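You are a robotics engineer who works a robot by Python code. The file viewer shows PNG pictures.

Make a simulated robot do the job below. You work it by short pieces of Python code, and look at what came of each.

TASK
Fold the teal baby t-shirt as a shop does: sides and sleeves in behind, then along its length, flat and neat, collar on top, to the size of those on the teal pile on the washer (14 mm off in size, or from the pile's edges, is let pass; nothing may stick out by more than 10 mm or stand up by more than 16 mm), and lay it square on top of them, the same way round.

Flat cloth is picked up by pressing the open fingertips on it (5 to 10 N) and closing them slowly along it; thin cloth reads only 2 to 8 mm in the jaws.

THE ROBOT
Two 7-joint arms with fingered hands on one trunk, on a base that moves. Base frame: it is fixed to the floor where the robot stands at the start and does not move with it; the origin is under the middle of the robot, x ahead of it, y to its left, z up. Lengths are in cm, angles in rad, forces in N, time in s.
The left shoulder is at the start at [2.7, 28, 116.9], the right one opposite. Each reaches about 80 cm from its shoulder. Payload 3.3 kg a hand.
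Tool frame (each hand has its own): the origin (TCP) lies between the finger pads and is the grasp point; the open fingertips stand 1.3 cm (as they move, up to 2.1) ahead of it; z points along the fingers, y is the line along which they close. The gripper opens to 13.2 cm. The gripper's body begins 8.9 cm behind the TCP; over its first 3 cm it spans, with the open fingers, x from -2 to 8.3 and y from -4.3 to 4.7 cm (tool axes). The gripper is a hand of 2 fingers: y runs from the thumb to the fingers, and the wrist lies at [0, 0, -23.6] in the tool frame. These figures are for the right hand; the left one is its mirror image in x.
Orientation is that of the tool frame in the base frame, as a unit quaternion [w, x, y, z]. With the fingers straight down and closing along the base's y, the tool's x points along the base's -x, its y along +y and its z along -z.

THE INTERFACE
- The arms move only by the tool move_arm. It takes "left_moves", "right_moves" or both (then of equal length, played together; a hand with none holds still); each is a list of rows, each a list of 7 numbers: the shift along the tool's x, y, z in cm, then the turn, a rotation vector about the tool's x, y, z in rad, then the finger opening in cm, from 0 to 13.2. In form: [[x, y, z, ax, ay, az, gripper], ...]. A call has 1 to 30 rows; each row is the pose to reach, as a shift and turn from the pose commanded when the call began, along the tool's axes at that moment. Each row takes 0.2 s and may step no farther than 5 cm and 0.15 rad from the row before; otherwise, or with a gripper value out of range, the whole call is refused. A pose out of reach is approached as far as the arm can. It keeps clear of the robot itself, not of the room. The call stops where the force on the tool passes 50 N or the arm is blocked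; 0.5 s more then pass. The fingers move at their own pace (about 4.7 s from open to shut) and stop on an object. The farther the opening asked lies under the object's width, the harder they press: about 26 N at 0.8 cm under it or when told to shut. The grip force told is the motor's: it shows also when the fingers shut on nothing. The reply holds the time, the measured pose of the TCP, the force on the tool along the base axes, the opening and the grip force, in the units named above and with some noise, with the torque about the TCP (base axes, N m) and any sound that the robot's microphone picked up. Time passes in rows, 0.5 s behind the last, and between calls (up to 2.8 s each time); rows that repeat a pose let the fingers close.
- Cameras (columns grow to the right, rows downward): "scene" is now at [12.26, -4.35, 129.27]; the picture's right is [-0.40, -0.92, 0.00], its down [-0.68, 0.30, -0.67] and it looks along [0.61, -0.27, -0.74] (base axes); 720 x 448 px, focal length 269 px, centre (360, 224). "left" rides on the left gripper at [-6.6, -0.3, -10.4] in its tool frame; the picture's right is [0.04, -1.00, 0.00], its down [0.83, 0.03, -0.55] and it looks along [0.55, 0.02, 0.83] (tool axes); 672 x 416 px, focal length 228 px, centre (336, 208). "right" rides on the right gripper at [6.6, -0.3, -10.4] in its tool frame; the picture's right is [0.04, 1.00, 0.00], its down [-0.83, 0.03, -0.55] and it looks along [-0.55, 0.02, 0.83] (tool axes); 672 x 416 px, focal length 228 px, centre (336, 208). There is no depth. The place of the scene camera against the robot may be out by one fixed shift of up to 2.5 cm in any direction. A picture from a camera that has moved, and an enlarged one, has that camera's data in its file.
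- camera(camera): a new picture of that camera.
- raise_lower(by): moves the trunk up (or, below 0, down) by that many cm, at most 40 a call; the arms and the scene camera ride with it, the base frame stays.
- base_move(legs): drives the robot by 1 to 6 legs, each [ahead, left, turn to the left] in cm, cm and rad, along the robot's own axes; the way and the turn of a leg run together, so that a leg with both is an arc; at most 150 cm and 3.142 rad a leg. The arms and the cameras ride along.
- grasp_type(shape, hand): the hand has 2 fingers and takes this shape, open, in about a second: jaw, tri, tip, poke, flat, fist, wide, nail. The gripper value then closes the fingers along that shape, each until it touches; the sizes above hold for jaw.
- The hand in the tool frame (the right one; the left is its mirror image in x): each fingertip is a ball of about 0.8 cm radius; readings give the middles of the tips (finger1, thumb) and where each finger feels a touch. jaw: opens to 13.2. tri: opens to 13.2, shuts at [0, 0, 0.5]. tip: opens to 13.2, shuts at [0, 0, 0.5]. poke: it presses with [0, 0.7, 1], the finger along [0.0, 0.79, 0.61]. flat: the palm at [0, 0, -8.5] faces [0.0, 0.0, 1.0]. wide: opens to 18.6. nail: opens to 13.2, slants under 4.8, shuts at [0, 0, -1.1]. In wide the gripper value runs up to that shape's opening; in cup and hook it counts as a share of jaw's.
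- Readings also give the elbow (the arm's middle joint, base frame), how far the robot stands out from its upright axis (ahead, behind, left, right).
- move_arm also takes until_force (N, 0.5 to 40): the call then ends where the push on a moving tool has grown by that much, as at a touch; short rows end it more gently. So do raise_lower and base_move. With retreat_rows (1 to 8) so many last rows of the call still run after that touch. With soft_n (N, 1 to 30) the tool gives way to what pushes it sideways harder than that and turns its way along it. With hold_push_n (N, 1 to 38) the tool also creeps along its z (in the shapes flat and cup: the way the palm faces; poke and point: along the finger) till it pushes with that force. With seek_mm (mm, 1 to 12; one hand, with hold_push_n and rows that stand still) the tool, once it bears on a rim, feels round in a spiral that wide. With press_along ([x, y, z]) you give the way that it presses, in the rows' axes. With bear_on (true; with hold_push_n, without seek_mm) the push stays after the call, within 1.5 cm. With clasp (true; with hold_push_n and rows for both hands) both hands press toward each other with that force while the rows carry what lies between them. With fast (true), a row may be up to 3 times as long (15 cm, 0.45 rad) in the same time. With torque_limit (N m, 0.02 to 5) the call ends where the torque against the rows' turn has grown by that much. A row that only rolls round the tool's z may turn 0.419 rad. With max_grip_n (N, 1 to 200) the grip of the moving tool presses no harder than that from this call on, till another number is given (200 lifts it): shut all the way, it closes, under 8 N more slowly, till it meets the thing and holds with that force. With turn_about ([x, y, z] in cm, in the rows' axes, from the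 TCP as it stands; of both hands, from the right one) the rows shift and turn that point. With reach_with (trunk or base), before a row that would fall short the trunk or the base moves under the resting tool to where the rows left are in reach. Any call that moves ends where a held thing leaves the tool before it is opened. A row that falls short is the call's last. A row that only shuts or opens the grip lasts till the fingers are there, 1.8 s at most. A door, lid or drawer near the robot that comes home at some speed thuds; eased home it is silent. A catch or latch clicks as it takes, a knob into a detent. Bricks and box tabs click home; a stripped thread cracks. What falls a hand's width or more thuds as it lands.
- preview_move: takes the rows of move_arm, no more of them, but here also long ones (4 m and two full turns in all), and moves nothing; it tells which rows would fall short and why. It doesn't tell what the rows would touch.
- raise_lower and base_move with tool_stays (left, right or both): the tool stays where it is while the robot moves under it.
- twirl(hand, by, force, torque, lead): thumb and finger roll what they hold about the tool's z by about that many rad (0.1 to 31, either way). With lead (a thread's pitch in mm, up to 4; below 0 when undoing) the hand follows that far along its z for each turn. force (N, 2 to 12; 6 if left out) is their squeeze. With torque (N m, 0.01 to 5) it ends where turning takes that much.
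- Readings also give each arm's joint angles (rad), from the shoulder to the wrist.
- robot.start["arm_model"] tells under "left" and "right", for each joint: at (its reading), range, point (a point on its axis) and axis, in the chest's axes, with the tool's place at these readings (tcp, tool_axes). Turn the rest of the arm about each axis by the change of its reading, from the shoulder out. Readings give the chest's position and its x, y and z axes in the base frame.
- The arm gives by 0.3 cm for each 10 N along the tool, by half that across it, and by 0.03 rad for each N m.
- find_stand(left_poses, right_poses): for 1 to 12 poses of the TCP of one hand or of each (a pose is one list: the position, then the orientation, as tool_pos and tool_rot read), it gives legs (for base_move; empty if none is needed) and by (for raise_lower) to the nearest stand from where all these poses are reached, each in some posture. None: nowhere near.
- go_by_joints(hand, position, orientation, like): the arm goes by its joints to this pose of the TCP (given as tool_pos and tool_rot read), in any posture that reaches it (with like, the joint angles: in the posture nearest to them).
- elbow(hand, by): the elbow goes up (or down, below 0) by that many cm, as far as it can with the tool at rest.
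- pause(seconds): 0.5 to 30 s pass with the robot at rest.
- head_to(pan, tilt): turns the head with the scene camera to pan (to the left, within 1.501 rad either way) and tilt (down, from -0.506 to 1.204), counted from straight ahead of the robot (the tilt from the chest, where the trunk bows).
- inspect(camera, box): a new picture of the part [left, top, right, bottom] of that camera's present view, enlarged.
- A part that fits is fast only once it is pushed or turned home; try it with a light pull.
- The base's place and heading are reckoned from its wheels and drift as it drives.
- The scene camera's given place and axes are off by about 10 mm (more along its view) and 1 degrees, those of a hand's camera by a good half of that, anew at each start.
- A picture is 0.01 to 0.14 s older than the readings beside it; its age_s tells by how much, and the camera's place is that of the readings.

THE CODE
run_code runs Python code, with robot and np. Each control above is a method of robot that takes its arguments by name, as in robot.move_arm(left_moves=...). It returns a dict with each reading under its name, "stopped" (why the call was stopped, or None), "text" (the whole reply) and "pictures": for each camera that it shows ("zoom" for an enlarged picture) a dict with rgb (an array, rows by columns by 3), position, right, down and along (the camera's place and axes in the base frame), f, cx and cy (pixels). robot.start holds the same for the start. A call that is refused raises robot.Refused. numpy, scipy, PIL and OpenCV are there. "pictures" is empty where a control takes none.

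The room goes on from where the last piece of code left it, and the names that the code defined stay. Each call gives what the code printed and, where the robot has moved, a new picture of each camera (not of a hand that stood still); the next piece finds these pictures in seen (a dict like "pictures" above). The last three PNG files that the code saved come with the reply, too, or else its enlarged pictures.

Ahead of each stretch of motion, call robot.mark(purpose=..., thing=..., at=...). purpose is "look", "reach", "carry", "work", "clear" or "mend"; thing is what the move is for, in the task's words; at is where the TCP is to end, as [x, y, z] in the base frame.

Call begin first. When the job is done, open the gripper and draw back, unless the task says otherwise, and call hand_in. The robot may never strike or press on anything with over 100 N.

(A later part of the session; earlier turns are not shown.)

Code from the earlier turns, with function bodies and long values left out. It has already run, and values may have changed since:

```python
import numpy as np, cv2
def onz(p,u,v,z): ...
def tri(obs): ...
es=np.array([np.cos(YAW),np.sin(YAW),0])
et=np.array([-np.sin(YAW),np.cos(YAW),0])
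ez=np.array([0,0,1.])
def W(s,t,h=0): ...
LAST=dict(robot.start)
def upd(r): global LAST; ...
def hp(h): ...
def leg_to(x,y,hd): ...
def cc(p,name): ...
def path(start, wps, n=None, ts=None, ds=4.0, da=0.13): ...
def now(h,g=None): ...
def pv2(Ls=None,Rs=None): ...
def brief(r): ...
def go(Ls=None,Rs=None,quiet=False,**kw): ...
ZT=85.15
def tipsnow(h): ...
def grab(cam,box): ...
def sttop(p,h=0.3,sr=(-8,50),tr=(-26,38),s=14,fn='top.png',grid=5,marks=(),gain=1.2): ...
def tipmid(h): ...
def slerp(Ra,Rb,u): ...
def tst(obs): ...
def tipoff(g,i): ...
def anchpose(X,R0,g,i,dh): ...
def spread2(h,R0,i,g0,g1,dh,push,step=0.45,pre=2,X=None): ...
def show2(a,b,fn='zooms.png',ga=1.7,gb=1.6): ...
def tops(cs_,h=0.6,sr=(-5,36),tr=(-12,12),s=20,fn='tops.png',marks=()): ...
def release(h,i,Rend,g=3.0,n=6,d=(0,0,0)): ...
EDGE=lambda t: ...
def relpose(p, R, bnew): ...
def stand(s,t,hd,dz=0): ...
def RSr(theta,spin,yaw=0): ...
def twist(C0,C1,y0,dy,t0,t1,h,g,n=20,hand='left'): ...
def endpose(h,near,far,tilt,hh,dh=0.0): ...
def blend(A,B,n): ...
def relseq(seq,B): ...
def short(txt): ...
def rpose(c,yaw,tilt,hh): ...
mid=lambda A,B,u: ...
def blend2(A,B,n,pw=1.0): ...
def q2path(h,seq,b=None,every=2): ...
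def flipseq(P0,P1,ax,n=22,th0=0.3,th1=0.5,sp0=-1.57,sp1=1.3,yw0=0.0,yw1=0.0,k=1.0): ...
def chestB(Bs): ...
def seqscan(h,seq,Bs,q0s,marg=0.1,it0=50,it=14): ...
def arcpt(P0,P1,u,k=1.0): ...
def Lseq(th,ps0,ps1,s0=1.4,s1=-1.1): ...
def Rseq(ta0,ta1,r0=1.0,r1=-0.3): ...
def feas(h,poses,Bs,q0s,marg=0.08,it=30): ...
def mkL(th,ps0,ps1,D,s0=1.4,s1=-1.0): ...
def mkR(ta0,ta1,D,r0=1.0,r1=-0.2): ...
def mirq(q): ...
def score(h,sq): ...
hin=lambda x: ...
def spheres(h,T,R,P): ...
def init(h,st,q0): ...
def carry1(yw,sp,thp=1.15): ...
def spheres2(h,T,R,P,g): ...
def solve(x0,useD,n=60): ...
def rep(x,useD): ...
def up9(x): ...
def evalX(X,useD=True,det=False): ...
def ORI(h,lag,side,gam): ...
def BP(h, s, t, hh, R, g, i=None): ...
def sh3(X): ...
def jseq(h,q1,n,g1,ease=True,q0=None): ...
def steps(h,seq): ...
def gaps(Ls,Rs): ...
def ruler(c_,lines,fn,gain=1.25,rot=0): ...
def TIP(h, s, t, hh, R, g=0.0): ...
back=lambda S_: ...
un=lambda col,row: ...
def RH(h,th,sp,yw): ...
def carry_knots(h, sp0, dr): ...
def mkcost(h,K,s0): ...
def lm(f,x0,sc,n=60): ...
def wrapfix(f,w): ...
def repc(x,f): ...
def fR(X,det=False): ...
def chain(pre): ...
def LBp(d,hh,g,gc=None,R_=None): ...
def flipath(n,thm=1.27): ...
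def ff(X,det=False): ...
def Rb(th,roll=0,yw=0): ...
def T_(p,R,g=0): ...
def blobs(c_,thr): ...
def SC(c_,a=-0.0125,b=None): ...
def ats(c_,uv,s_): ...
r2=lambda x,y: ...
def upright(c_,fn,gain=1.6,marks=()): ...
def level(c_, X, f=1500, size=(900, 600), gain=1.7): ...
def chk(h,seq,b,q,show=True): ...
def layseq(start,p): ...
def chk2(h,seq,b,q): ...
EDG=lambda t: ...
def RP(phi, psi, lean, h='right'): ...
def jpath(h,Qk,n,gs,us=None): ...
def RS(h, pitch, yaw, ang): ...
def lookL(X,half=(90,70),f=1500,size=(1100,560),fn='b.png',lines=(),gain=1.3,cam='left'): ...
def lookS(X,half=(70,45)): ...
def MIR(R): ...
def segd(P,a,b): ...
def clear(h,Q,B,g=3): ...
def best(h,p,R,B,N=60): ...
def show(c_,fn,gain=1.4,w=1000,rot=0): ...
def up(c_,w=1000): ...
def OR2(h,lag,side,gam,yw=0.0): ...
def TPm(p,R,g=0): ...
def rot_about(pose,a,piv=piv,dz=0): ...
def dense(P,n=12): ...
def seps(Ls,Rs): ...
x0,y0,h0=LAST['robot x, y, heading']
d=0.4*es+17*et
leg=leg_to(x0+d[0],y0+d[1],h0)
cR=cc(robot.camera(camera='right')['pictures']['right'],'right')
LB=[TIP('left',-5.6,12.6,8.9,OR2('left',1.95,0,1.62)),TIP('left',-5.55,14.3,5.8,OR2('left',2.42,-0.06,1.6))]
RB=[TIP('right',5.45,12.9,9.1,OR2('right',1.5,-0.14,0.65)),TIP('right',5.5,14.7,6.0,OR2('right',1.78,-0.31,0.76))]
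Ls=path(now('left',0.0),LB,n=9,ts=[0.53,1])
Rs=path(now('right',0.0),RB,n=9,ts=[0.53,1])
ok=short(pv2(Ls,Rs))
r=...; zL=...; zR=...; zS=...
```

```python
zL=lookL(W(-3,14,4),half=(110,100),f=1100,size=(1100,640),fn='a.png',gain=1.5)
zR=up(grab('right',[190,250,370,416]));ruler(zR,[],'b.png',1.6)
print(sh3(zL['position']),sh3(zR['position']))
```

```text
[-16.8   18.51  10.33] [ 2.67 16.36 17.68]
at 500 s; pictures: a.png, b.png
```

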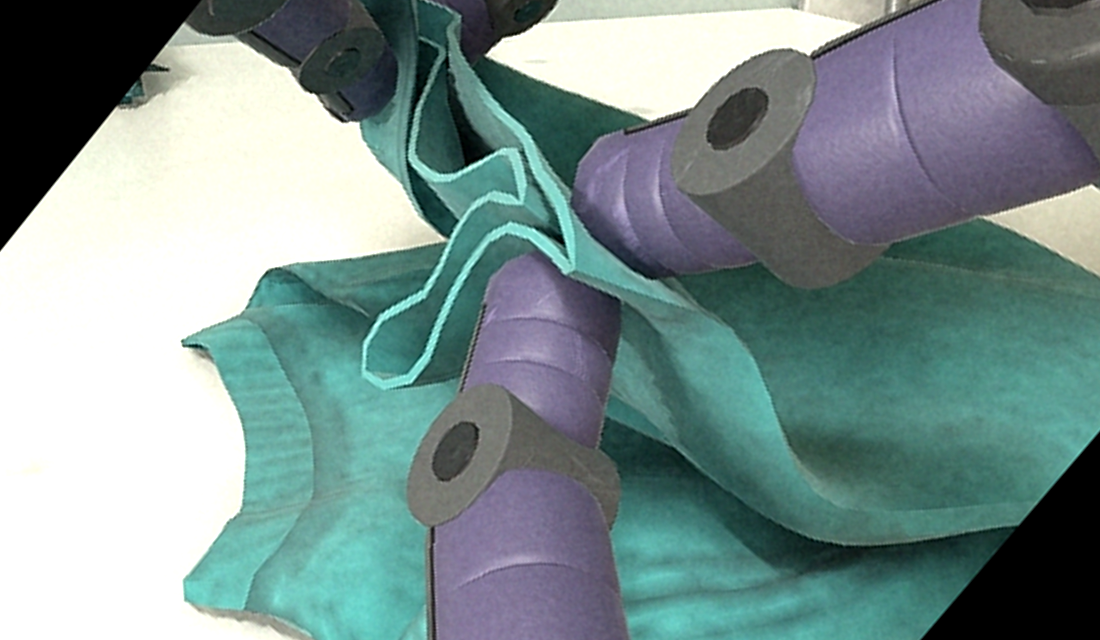

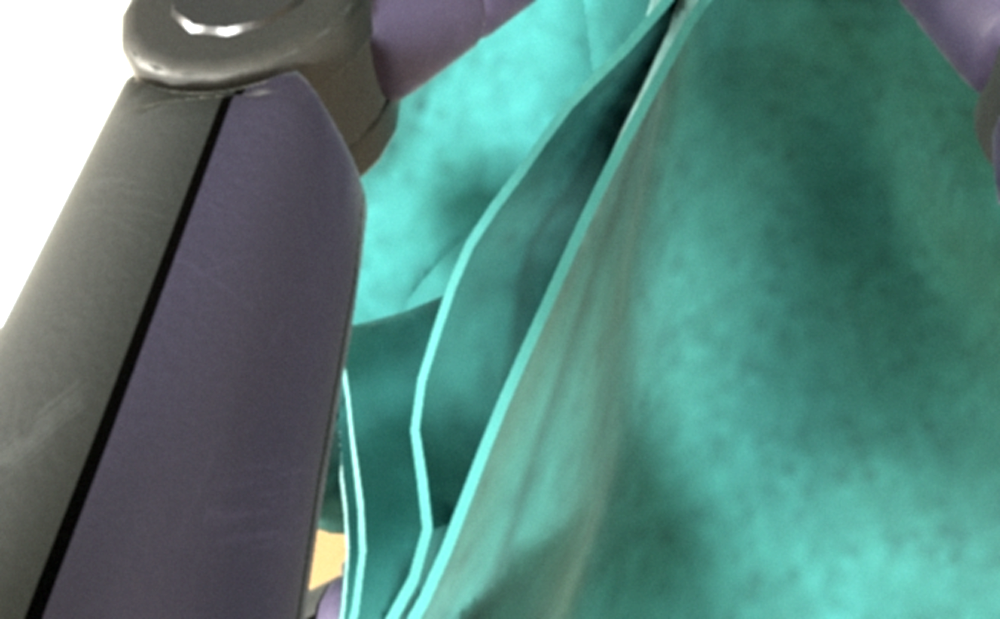

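```python
print([ats(zL,(375,380),s_).tolist() for s_ in (-4,-3,-2)])
print('fold near',[sh3(onz(zS,772,578,ZT+h_)) for h_ in (0.5,1.2)],'mid',[sh3(onz(zS,818,380,ZT+h_)) for h_ in (1,1.5)],'far',[sh3(onz(zS,826,210,ZT+h_)) for h_ in (1,1.5)])
print('neck near',sh3(onz(zS,259,473,ZT+0.3)),sh3(onz(zL,185,585,ZT+0.3)),'far',sh3(onz(zL,182,343,ZT+0.4)))
print('near edge top half',[sh3(onz(zS,600,563,ZT+h_)) for h_ in (1.2,1.6,2)],'bottom',sh3(onz(zS,600,598,ZT+0.2)))
print('far edge',[sh3(onz(zS,700,186,ZT+h_)) for h_ in (1.5,2,2.5)])
```

```text
[[-4.0, 16.71, 3.93], [-3.0, 16.57, 3.44], [-2.0, 16.43, 2.94]]
fold near [array([-6.59,  1.81,  0.5 ]), array([-7.03,  1.63,  1.2 ])] mid [array([0.22, 1.53, 1.  ]), array([-0.17,  1.4 ,  1.5 ])] far [array([7.87, 2.57, 1.  ]), array([7.41, 2.43, 1.5 ])]
neck near [-2.77 19.37  0.3 ] [-2.53 19.49  0.3 ] far [ 6.13 19.36  0.4 ]
near edge top half [array([-6.53,  6.95,  1.2 ]), array([-6.78,  6.8 ,  1.6 ]), array([-7.03,  6.65,  2.  ])] bottom [-7.04  7.    0.2 ]
far edge [array([8.65, 7.44, 1.5 ]), array([8.17, 7.24, 2.  ]), array([7.69, 7.05, 2.5 ])]
at 500 s; pictures: none, as the robot has not moved
```

```python
LB=[TIP('left',-5.15,15.2,4.5,OR2('left',2.55,-0.06,1.6)),TIP('left',-5.55,15.9,3.1,OR2('left',2.68,-0.1,1.62))]
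RB=[TIP('right',5.65,15.1,4.6,OR2('right',1.9,-0.38,0.8)),TIP('right',5.5,15.4,3.2,OR2('right',2.02,-0.46,0.86))]
Ls=path(now('left',0.0),LB,n=6);Rs=path(now('right',0.0),RB,n=6)
ok=short(pv2(Ls,Rs));print(ok,steps('left',Ls),steps('right',Rs),gaps(Ls,Rs),seps(Ls,Rs))
if ok=='every row is in reach':
    r=go(Ls,Rs,until_force=4);print([sh3(x) for x in tipsnow('left')],[sh3(x) for x in tipsnow('right')])
    zS=up(lookS(W(0,10,3),(70,56)),1100);ruler(zS,[],'c.png',1.4)
    zR=up(grab('right',[220,110,520,400]));ruler(zR,[],'b.png',1.6)
    zL=lookL(W(-3,13,2.5),half=(130,130),f=950,size=(1100,640),fn='a.png',gain=1.5)
```

```text
every row is in reach (np.float64(0.59), np.float64(0.045)) (np.float64(0.52), np.float64(0.045)) (array([3.8, 3.5, 3.3, 3.1, 2.9, 2.8]), {'left': array([2.9, 2.4, 2. , 1.6, 1.4, 1.4]), 'right': array([4.6, 4. , 3.5, 3.1, 2.6, 2.1])}) [np.float64(10.91), np.float64(10.83), np.float64(10.8), np.float64(10.83), np.float64(10.92), np.float64(11.06)]
t=501.9 stopped=None
L st=[-6.18 15.77] h=3.15 F=[2.2, 2.6, -1.8] w=0.00 g=18.0 q=[0.25, -0.06, -0.8, 1.51, 0.09, -0.21, 2.78] tips=[[-0.06, 0.9, 0.67], [0.0, -0.81, 0.59]]
R st=[ 4.96 15.39] h=3.67 F=[-0.3, -0.1, 1.0] w=0.00 g=17.9 q=[1.81, -0.28, -2.35, 1.08, -1.31, -0.14, -1.61] tips=[[0.07, 0.88, 0.77], [-0.02, -0.76, 0.65]]
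left_touch: [[0.41, 3.57, -1.24], -]
left joints allow a turn about the tool's z of: [6.283, -0.175]
right joints allow a turn about the tool's z of: [4.712, -0.175]
stops so far: 1
[array([-5.61, 16.27,  2.33]), array([-5.52, 15.46,  3.83])] [array([ 5.94, 14.76,  3.51]), array([ 5.08, 16.02,  2.9 ])]
at 502 s; pictures: scene, right, left, c.png, b.png, a.png
```

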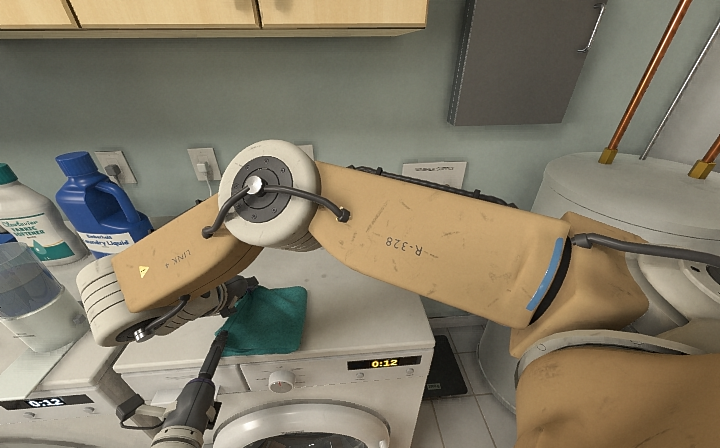

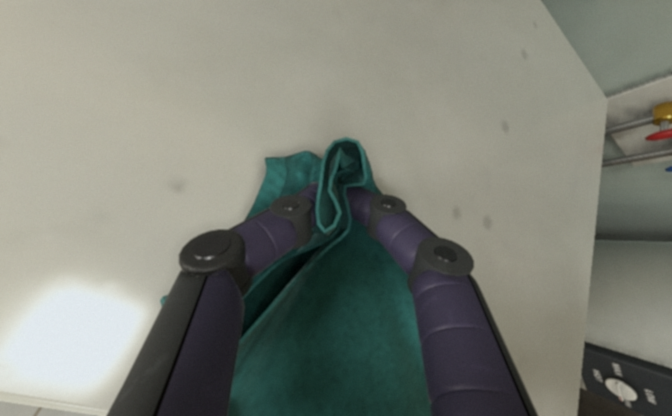

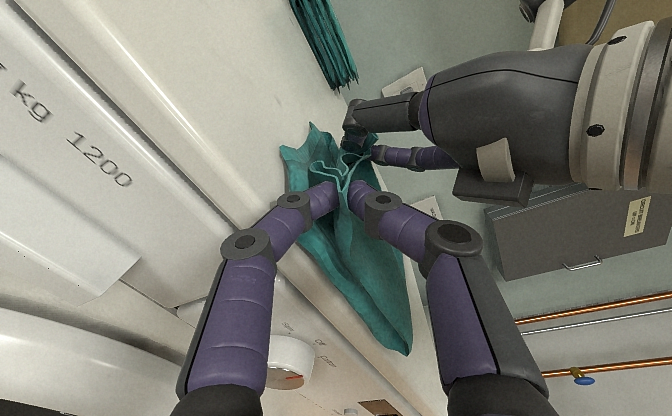

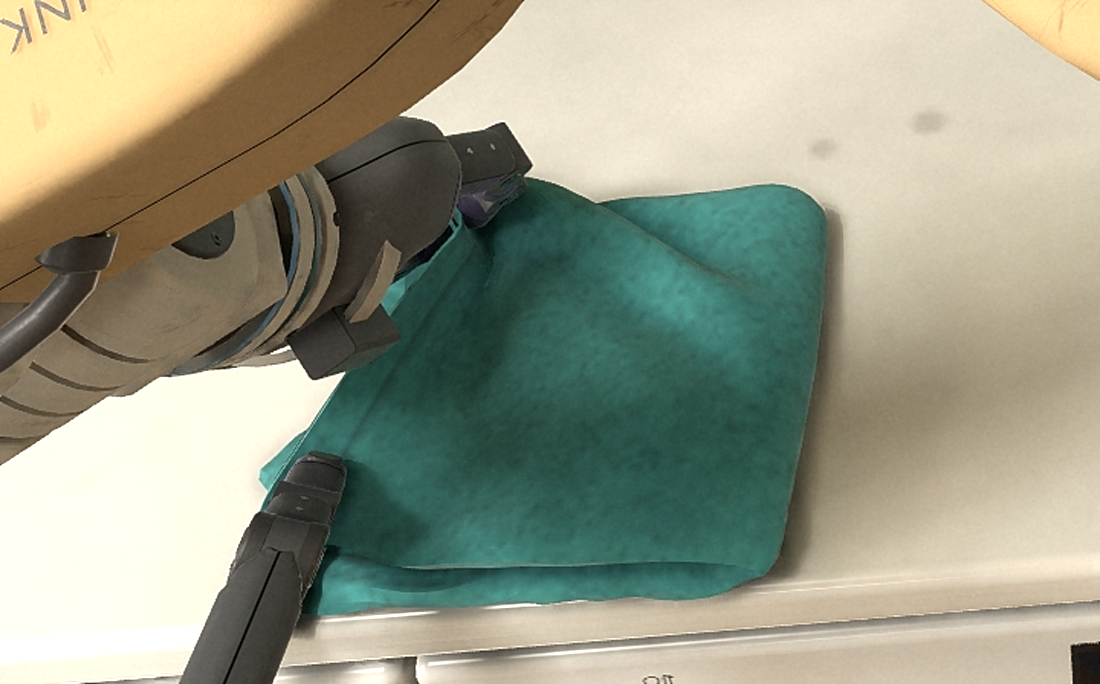

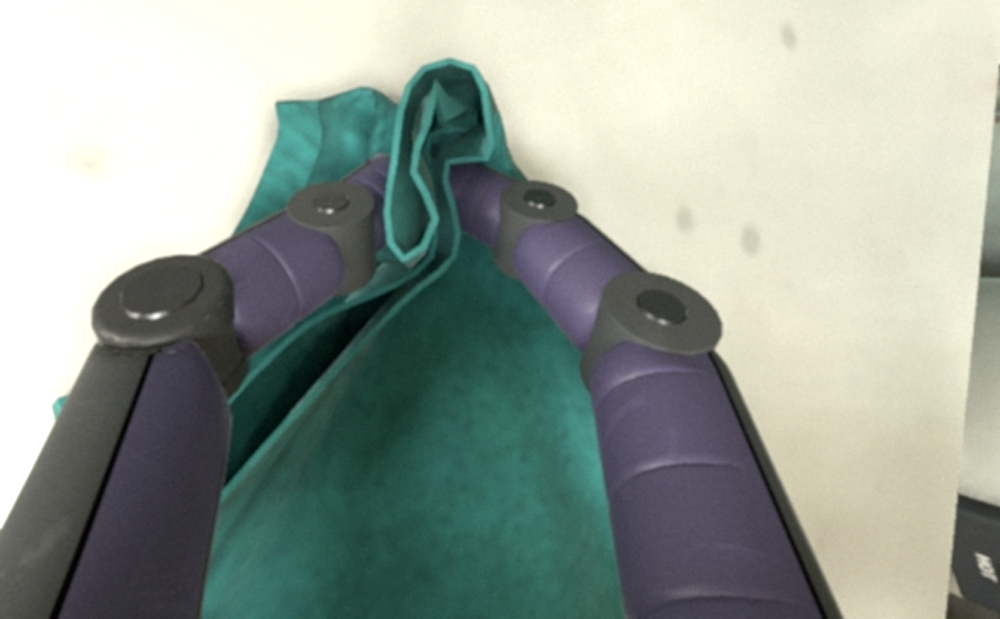

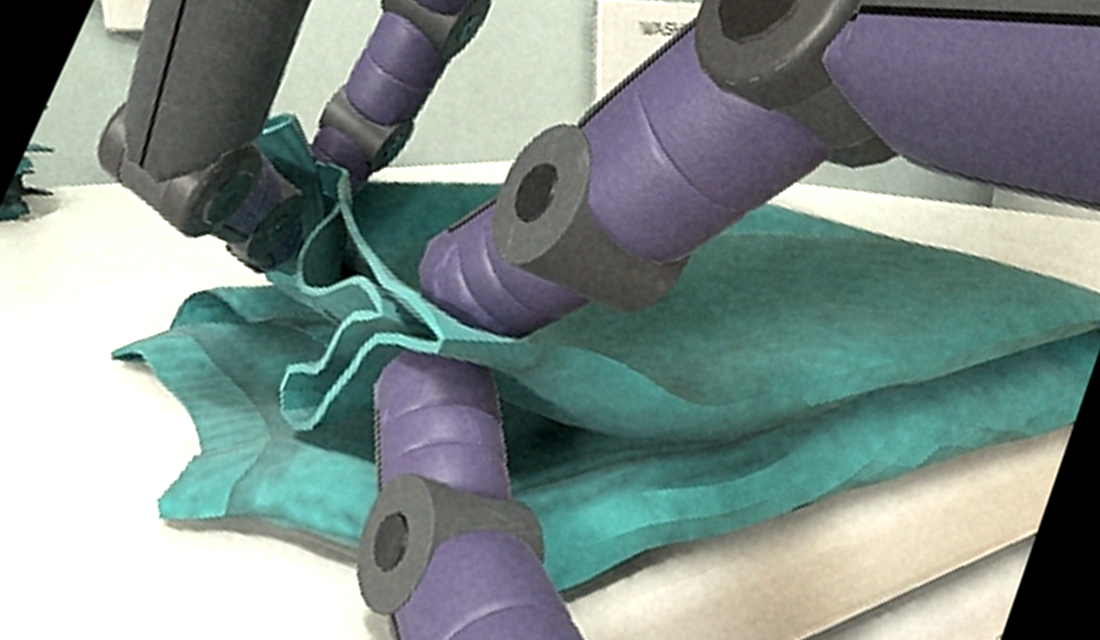

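```python
RLe=hp('left')[1]
Ls=[BP('left',s_,t_,h_,RLe,ge,0)[:2]+(gc,) for s_,t_,h_,ge,gc in [(-5.6,16.3,2.5,0.5,1.3),(-5.6,16.3,2.55,1.0,1.4),(-5.65,16.35,2.55,1.4,1.5),(-6.2,16.8,2.55,1.5,1.5),(-7.0,17.3,2.55,1.5,1.5),(-8.0,17.7,2.6,1.5,1.5),(-9.3,17.9,2.8,1.5,1.5),(-10.8,17.8,3.3,1.5,1.5)]]
print(short(pv2(Ls)),gaps(Ls,[now('right',0)]*8)[0])
robot.mark(purpose='clear',thing='teal t-shirt: near hem corner',at=[float(x) for x in Ls[-1][0]])
r=go(Ls,None)
zS=up(lookS(W(0,10,3),(70,56)),1100);ruler(zS,[],'c.png',1.4)
zL=lookL(W(-3,13,2.5),half=(110,110),f=1200,size=(1100,640),fn='a.png',gain=1.5)
```

```text
every row is in reach [2.2 1.9 1.8 1.9 2.3 2.8 3.4 4. ]
t=504.0 stopped=None
L st=[-11.1  17.1] h=4.72 F=[1.9, 2.4, -2.4] w=1.67 g=0.1 q=[0.1, 0.02, -0.67, 1.76, -0.04, -0.3, 2.74] tips=[[0.05, 1.65, 0.48], [-0.03, -1.69, 0.46]]
R st=[ 4.97 15.4 ] h=3.71 F=[0.1, -0.2, 0.8] w=0.00 g=18.3 q=[1.81, -0.28, -2.35, 1.08, -1.31, -0.13, -1.61] tips=[[0.07, 0.88, 0.77], [-0.02, -0.76, 0.65]]
left joints allow a turn about the tool's z of: [6.283, -0.349]
stops so far: 1
at 505 s; pictures: scene, left, c.png, a.png
```

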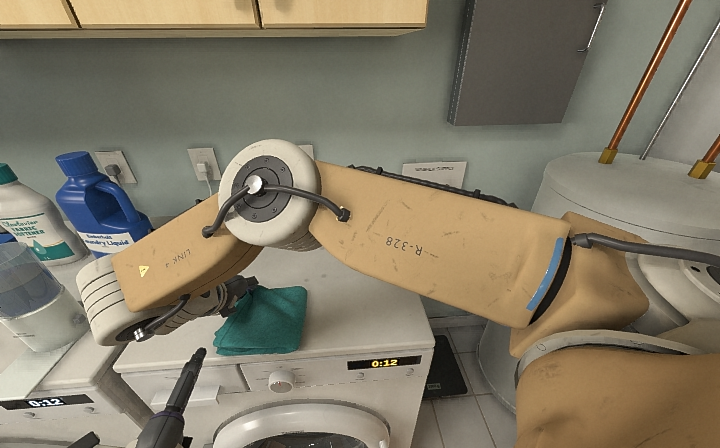

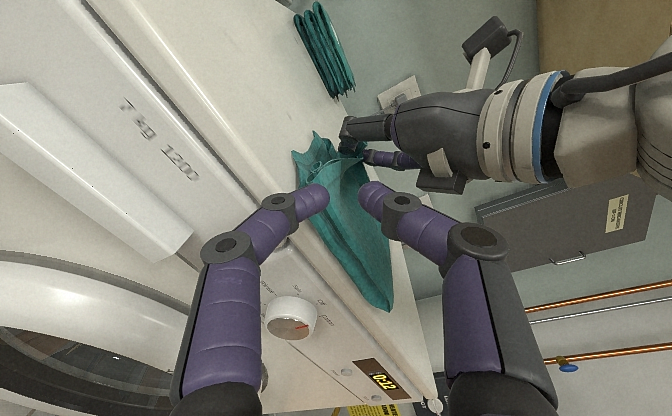

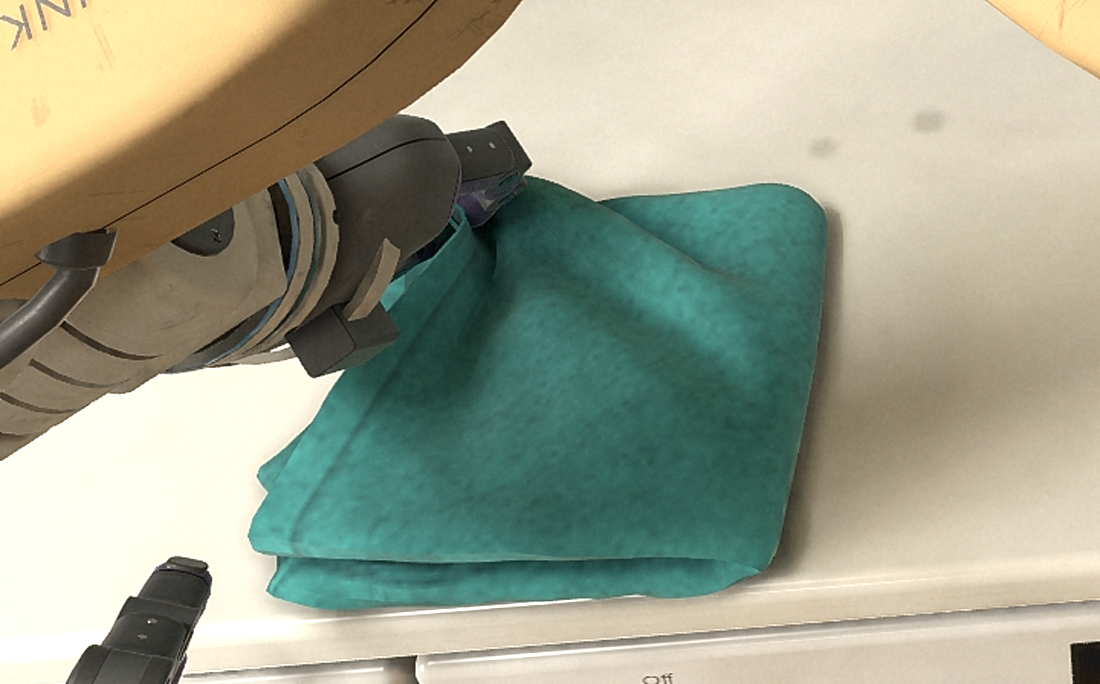

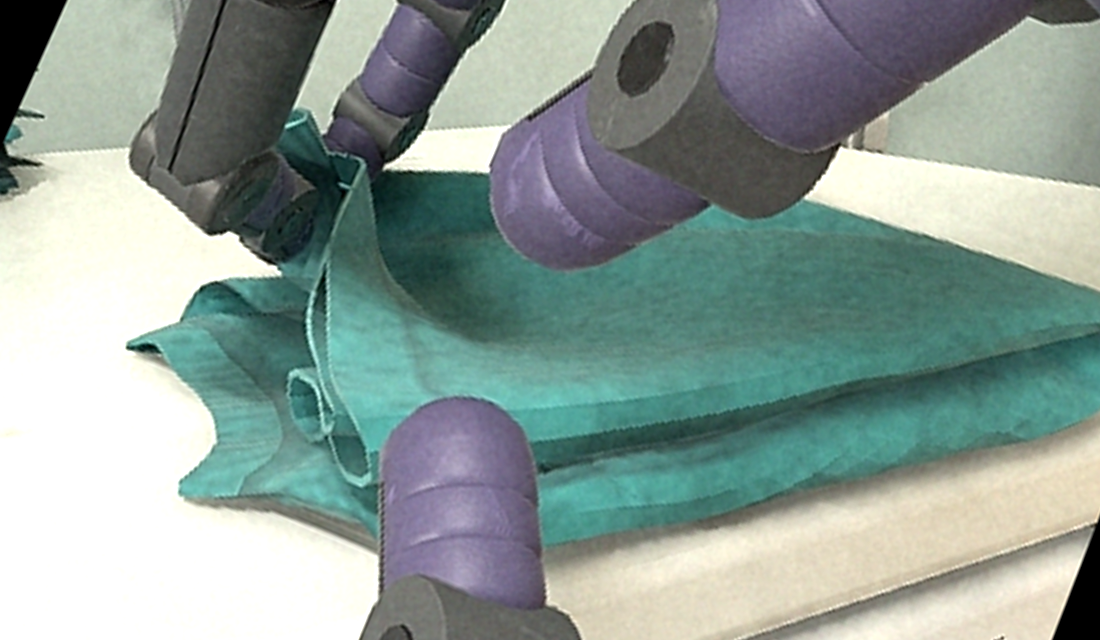

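```python
RRe=OR2('right',2.0,-0.44,0.86);RRf=OR2('right',1.85,-0.4,0.86)
Rs=[BP('right',s_,t_,h_,slerp(RRe,RRf,a_),ge,0)[:2]+(gc,) for s_,t_,h_,ge,gc,a_ in [(5.85,15.1,3.6,0.2,0,0),(5.8,15.3,3.6,0.6,1.3,0),(5.8,15.4,3.6,1.1,1.5,0),(5.8,15.6,3.55,1.5,1.6,0.1),(5.75,16.1,3.4,1.6,1.6,0.3),(5.7,16.6,3.3,1.6,1.6,0.5),(5.7,17.1,3.5,1.6,1.6,0.7),(5.7,17.4,4.4,1.6,1.6,0.9),(5.7,17.3,6,1.6,1.6,1),(5.6,16.5,8,1.6,1.6,1)]]
print([sh3(p+R@tipoff(max(g,0.2),1)).tolist() for p,R,g in Rs])
ok=short(pv2(None,Rs));print(ok,gaps([now('left')]*10,Rs)[0],q2path('right',Rs)[6].round(2))
if ok=='every row is in reach':
    robot.mark(purpose='clear',thing='teal t-shirt: far hem corner',at=[float(x) for x in Rs[-1][0]])
    r=go(None,Rs)
    zS=up(lookS(W(0,10,3),(70,56)),1100);ruler(zS,[],'c.png',1.4)
    zL=lookL(W(-1,13,2.5),half=(110,110),f=1200,size=(1100,640),fn='a.png',gain=1.5)
    cR=cc(robot.camera(camera='right')['pictures']['right'],'right');sttop(cR,h=1.5,sr=(-12,14),tr=(-4,26),s=30,grid=2,fn='top.png')
```

```text
[[5.08, 16.58, 2.92], [4.71, 17.4, 2.64], [4.56, 17.79, 2.51], [4.47, 18.21, 2.4], [4.42, 18.8, 2.31], [4.39, 19.34, 2.29], [4.42, 19.88, 2.57], [4.44, 20.22, 3.55], [4.45, 20.13, 5.19], [4.35, 19.33, 7.19]]
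every row is in reach [3.9 3.7 3.5 3.4 3.2 3.1 3.2 3.8 5.  6.5] [ 1.75 -0.33 -2.36  0.95 -1.26 -0.17 -1.56]
t=507.3 stopped=None
L st=[-11.09  17.08] h=4.69 F=[1.7, 3.0, -2.4] w=1.67 g=0.1 q=[0.1, 0.02, -0.67, 1.76, -0.04, -0.3, 2.74] tips=[[0.05, 1.65, 0.48], [-0.03, -1.69, 0.46]]
R st=[ 4.61 17.87] h=7.95 F=[0.0, 0.2, 0.6] w=1.77 g=0.0 q=[1.81, -0.22, -2.1, 1.05, -1.43, -0.33, -1.58] tips=[[0.03, 1.6, 0.47], [0.02, -1.73, 0.41]]
right joints allow a turn about the tool's z of: [4.538, -1.047]
stops so far: 1
at 507 s; pictures: scene, right, c.png, a.png, top.png
```

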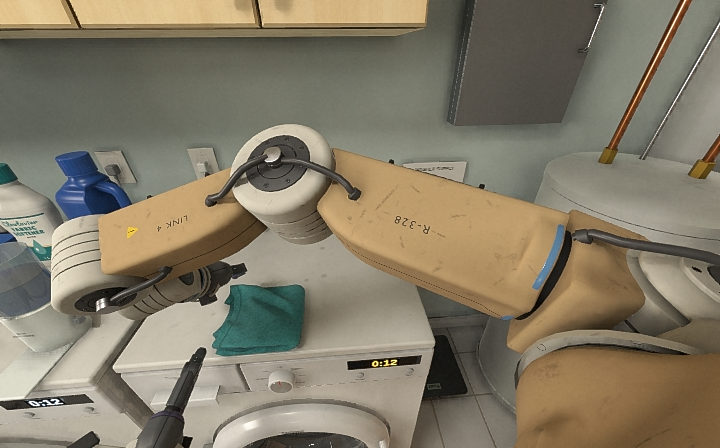

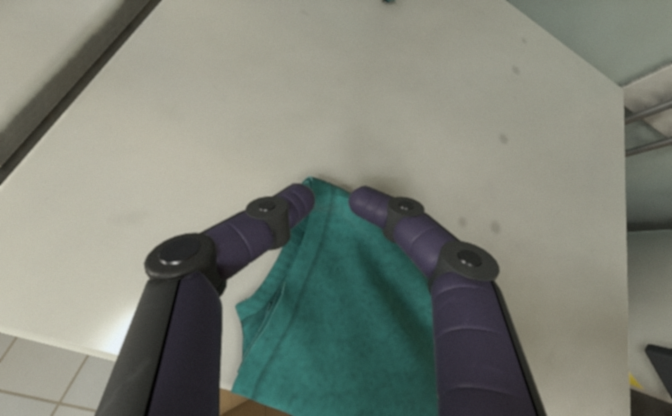

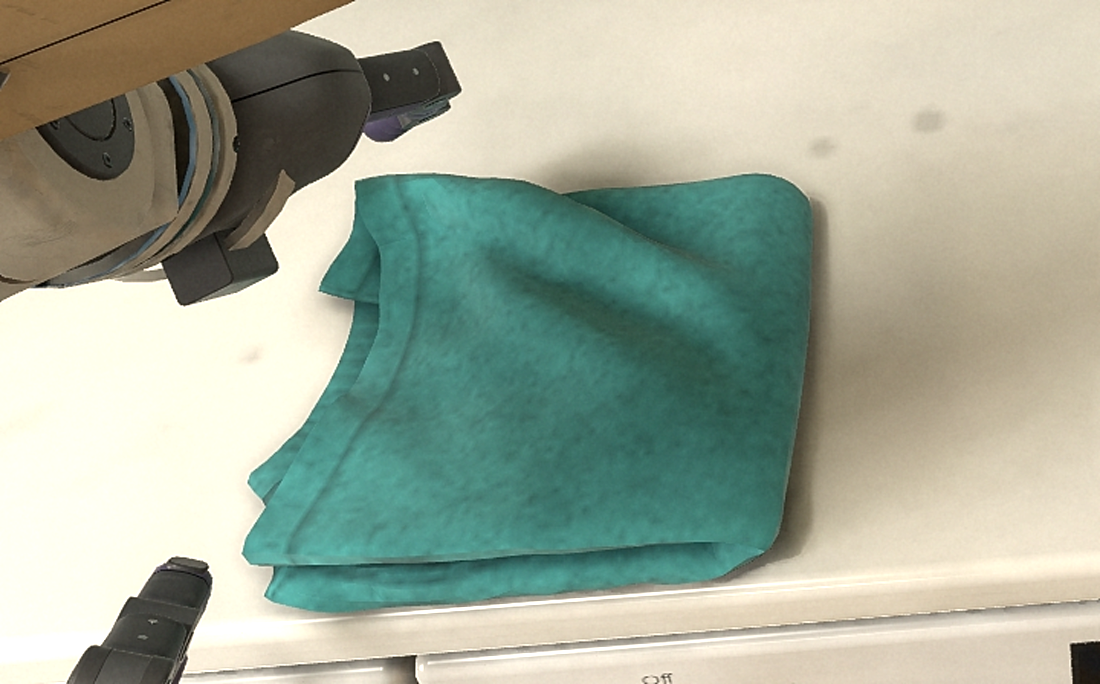

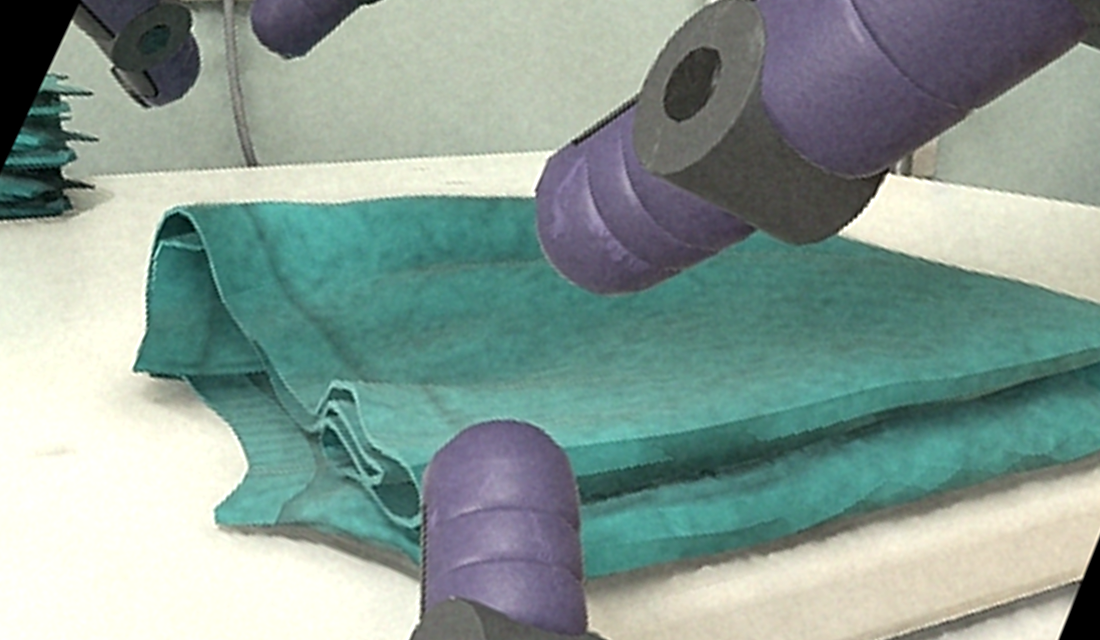

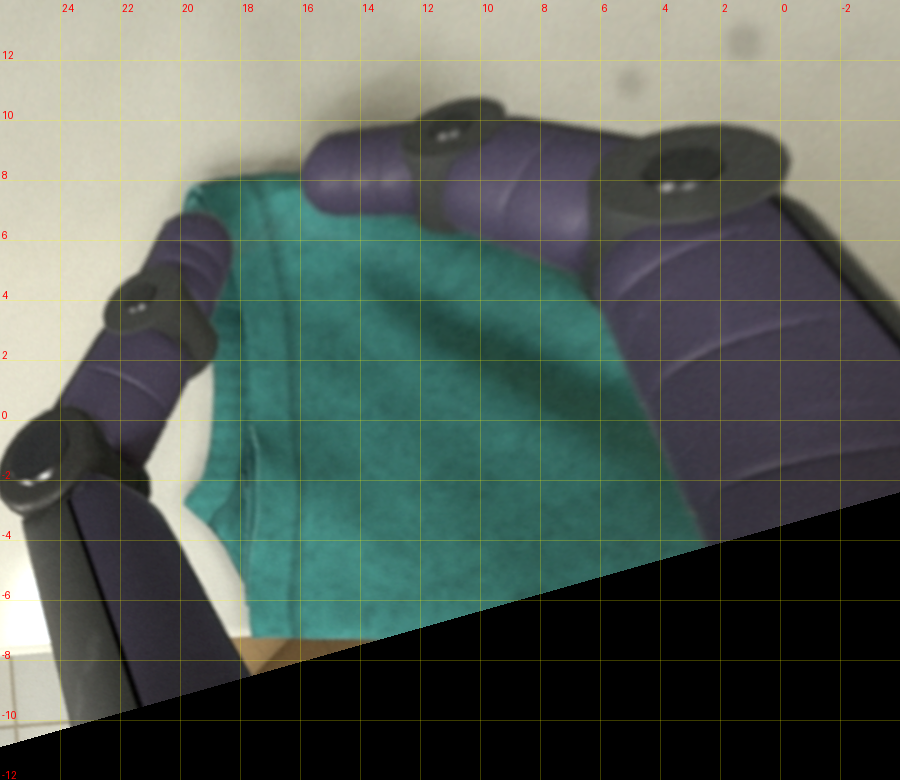

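```python
print('ridge',tst([(zS,356,181),(zL,180,208)]),'foot',tst([(zS,319,290),(zL,134,370)]),'foot2',tst([(zS,378,303),(zL,262,372)]))
print('neck near',tst([(zS,248,483),(zL,215,520)]),sh3(onz(zS,248,483,ZT+0.3)),'hump',tst([(zS,340,400),(zL,340,382)]))
zL2=lookL(W(5,17,2.5),half=(45,45),f=2800,size=(1100,640),fn='a.png',gain=1.6)
zR=up(grab('right',[230,150,400,330]));ruler(zR,[],'b.png',1.6)
print(sh3(zL2['position']),sh3(zR['position']),sh3(zS['position']))
sttop(zS,h=2,sr=(-12,14),tr=(-4,26),s=30,grid=2,fn='top.png')
```

```text
ridge (array([ 6.48, 18.96,  4.04]), array([0.01, 0.01])) foot (array([ 4.29, 20.34,  0.88]), array([0.07, 0.07])) foot2 (array([ 3.64, 17.86,  0.81]), array([0.06, 0.06]))
neck near (array([-3.  , 19.74,  0.18]), array([0.11, 0.11])) [-3.17 19.54  0.3 ] hump (array([-0.98, 17.13,  1.68]), array([0.08, 0.08]))
[-21.85  22.1    8.11] [ 1.1  19.58 18.8 ] [-35.72 -10.44  47.32]
at 507 s; pictures: a.png, b.png, top.png
```

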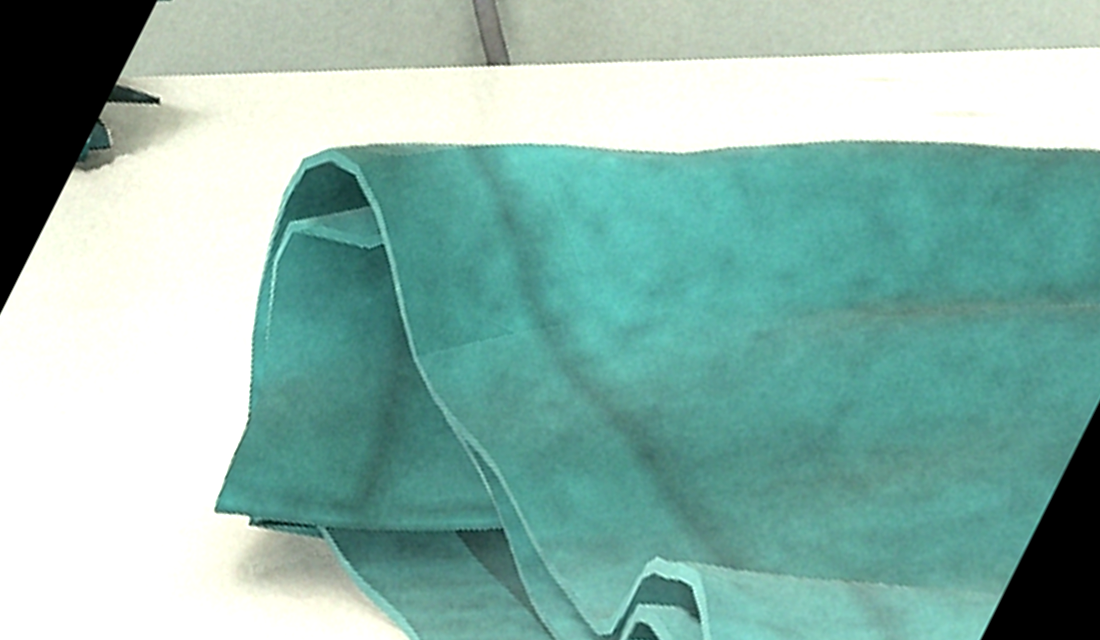

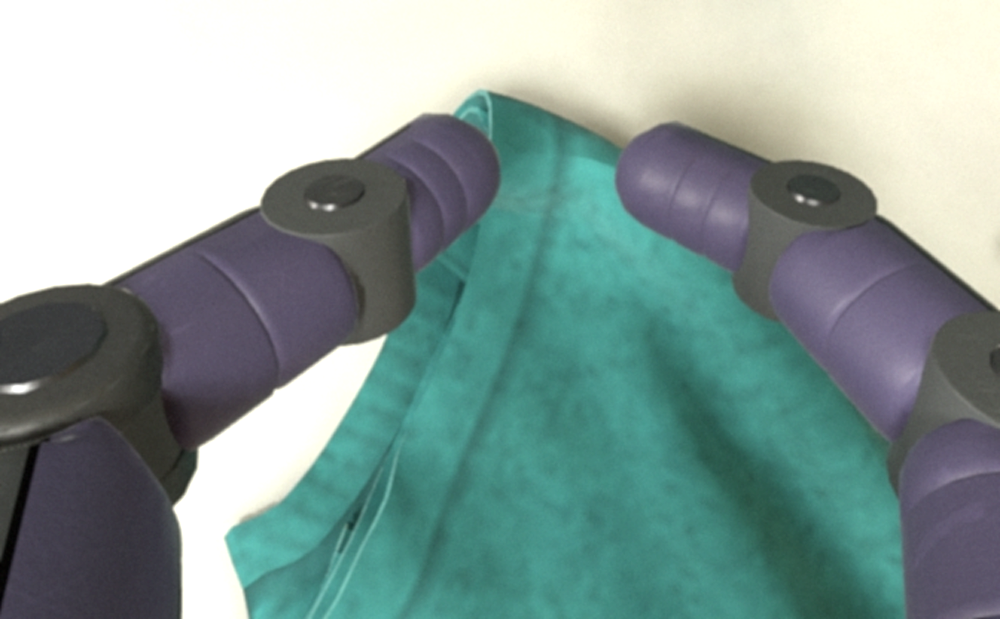

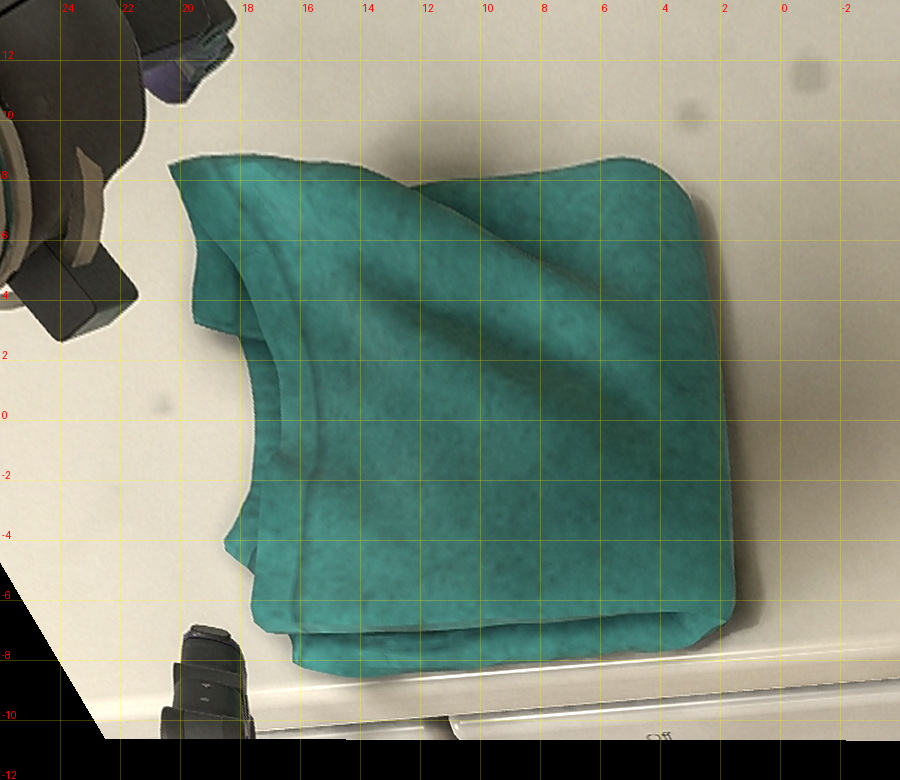

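```python
Rp1=OR2('right',1.6,-0.25,0.82)
print(np.round(np.c_[es,et,ez].T@Rp1,2))
wp=[(5.9,16.4,6.4),(6.0,16.4,5.2),(6.2,16.3,4.7),(6.7,15.95,4.1),(7.05,15.55,3.5),(7.2,15.2,3.0),(7.2,15.05,2.65)]
Rs=[T_(p_,slerp(hp('right')[1],Rp1,min(1,(i+1)/3)),1.8) for i,p_ in enumerate(wp)]
print([sh3(Rs[2][0]+Rs[2][1]@tipoff(1.8,i)) for i in (0,1)],[sh3(Rs[-1][0]+Rs[-1][1]@tipoff(1.8,i)) for i in (0,1)])
ok=short(pv2(None,Rs));print(ok,steps('right',Rs),gaps([now('left')]*7,Rs)[0],q2path('right',Rs)[-1].round(2))
# ridge line from scene silhouette and left view
trL=dense([(330,150),(480,146),(680,153),(850,141),(1090,150)])
for uv in [(400,175),(450,176),(500,179),(545,187),(600,213),(650,240)]:
    o2=[tri([(zS,*uv),(zL2,*w)]) for w in trL];k2=np.argmin([np.max(a[1]) for a in o2]);print(uv,sh3(o2[k2][0]),o2[k2][1])
```

```text
[[ 0.65  0.25  0.72]
 [ 0.19 -0.97  0.16]
 [ 0.74  0.03 -0.68]]
[array([ 6.63, 14.71,  4.73]), array([ 5.79, 18.  ,  4.63])] [array([ 7.63, 13.46,  2.68]), array([ 6.79, 16.75,  2.58])]
every row is in reach (np.float64(2.19), np.float64(0.093)) [6.2 5.4 5.3 5.3 5.4 5.3 5.2] [ 1.71 -0.05 -2.11  1.25 -1.36 -0.52 -1.24]
(400, 175) [ 6.82 17.52  4.  ] [0.01 0.01]
(450, 176) [ 6.89 15.76  3.88] [0.02 0.02]
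(500, 179) [ 6.58 13.78  3.99] [0.02 0.02]
(545, 187) [ 6.21 12.04  3.96] [0.02 0.02]
(600, 213) [ 6.12 10.61  3.43] [0.68 0.68]
(650, 240) [6.35 9.69 2.75] [1.66 1.66]
at 507 s; pictures: scene
```

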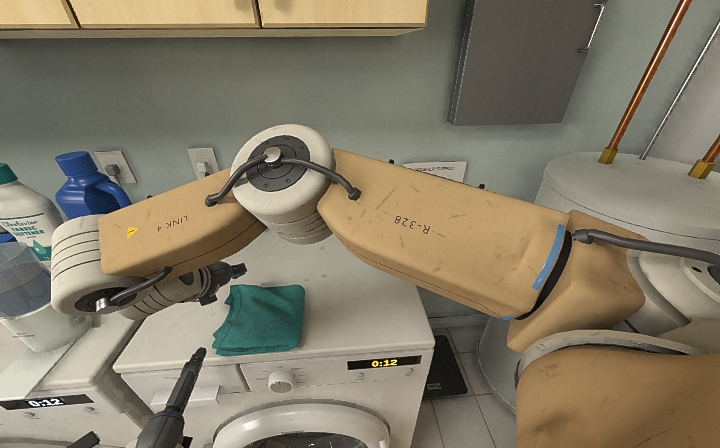

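```python
Rp1=OR2('right',1.58,-0.1,0.85)
wp=[(5.7,16.4,6.4),(5.9,16.3,5.2),(6.05,16.2,4.7),(6.5,15.9,4.1),(6.8,15.5,3.5),(6.9,15.15,3.0),(6.85,15.0,2.6)]
Rs=[T_(p_,slerp(hp('right')[1],Rp1,min(1,(i+1)/3)),1.8) for i,p_ in enumerate(wp)]
ok=short(pv2(None,Rs));print(ok,steps('right',Rs))
if ok=='every row is in reach' and steps('right',Rs)[1]<0.15:
    robot.mark(purpose='work',thing='teal t-shirt: press the far hem corner flat',at=[float(x) for x in Rs[-1][0]])
    r=go(None,Rs,until_force=4);print([sh3(x) for x in tipsnow('right')])
    zS=up(lookS(W(0,10,3),(70,56)),1100);ruler(zS,[],'c.png',1.4)
    zL=lookL(W(2,15,2.5),half=(80,80),f=1700,size=(1100,640),fn='a.png',gain=1.5)
    zR=up(grab('right',[200,110,500,400]));ruler(zR,[],'b.png',1.6)
```

```text
every row is in reach (np.float64(2.1), np.float64(0.132))
t=510.3 stopped=None
L st=[-11.1   17.09] h=4.68 F=[2.0, 2.8, -2.3] w=1.67 g=0.0 q=[0.1, 0.02, -0.67, 1.76, -0.04, -0.3, 2.74] tips=[[0.05, 1.65, 0.48], [-0.03, -1.69, 0.46]]
R st=[ 6.56 14.88] h=2.82 F=[-0.1, 0.1, 0.9] w=1.94 g=0.1 q=[1.69, -0.2, -2.17, 1.05, -1.42, -0.41, -1.14] tips=[[-0.02, 1.7, 0.41], [0.03, -1.86, 0.38]]
right joints allow a turn about the tool's z of: [4.189, -1.396]
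stops so far: 1
[array([ 7.02, 13.22,  2.56]), array([ 6.67, 16.76,  2.57])]
at 510 s; pictures: scene, right, c.png, a.png, b.png
```

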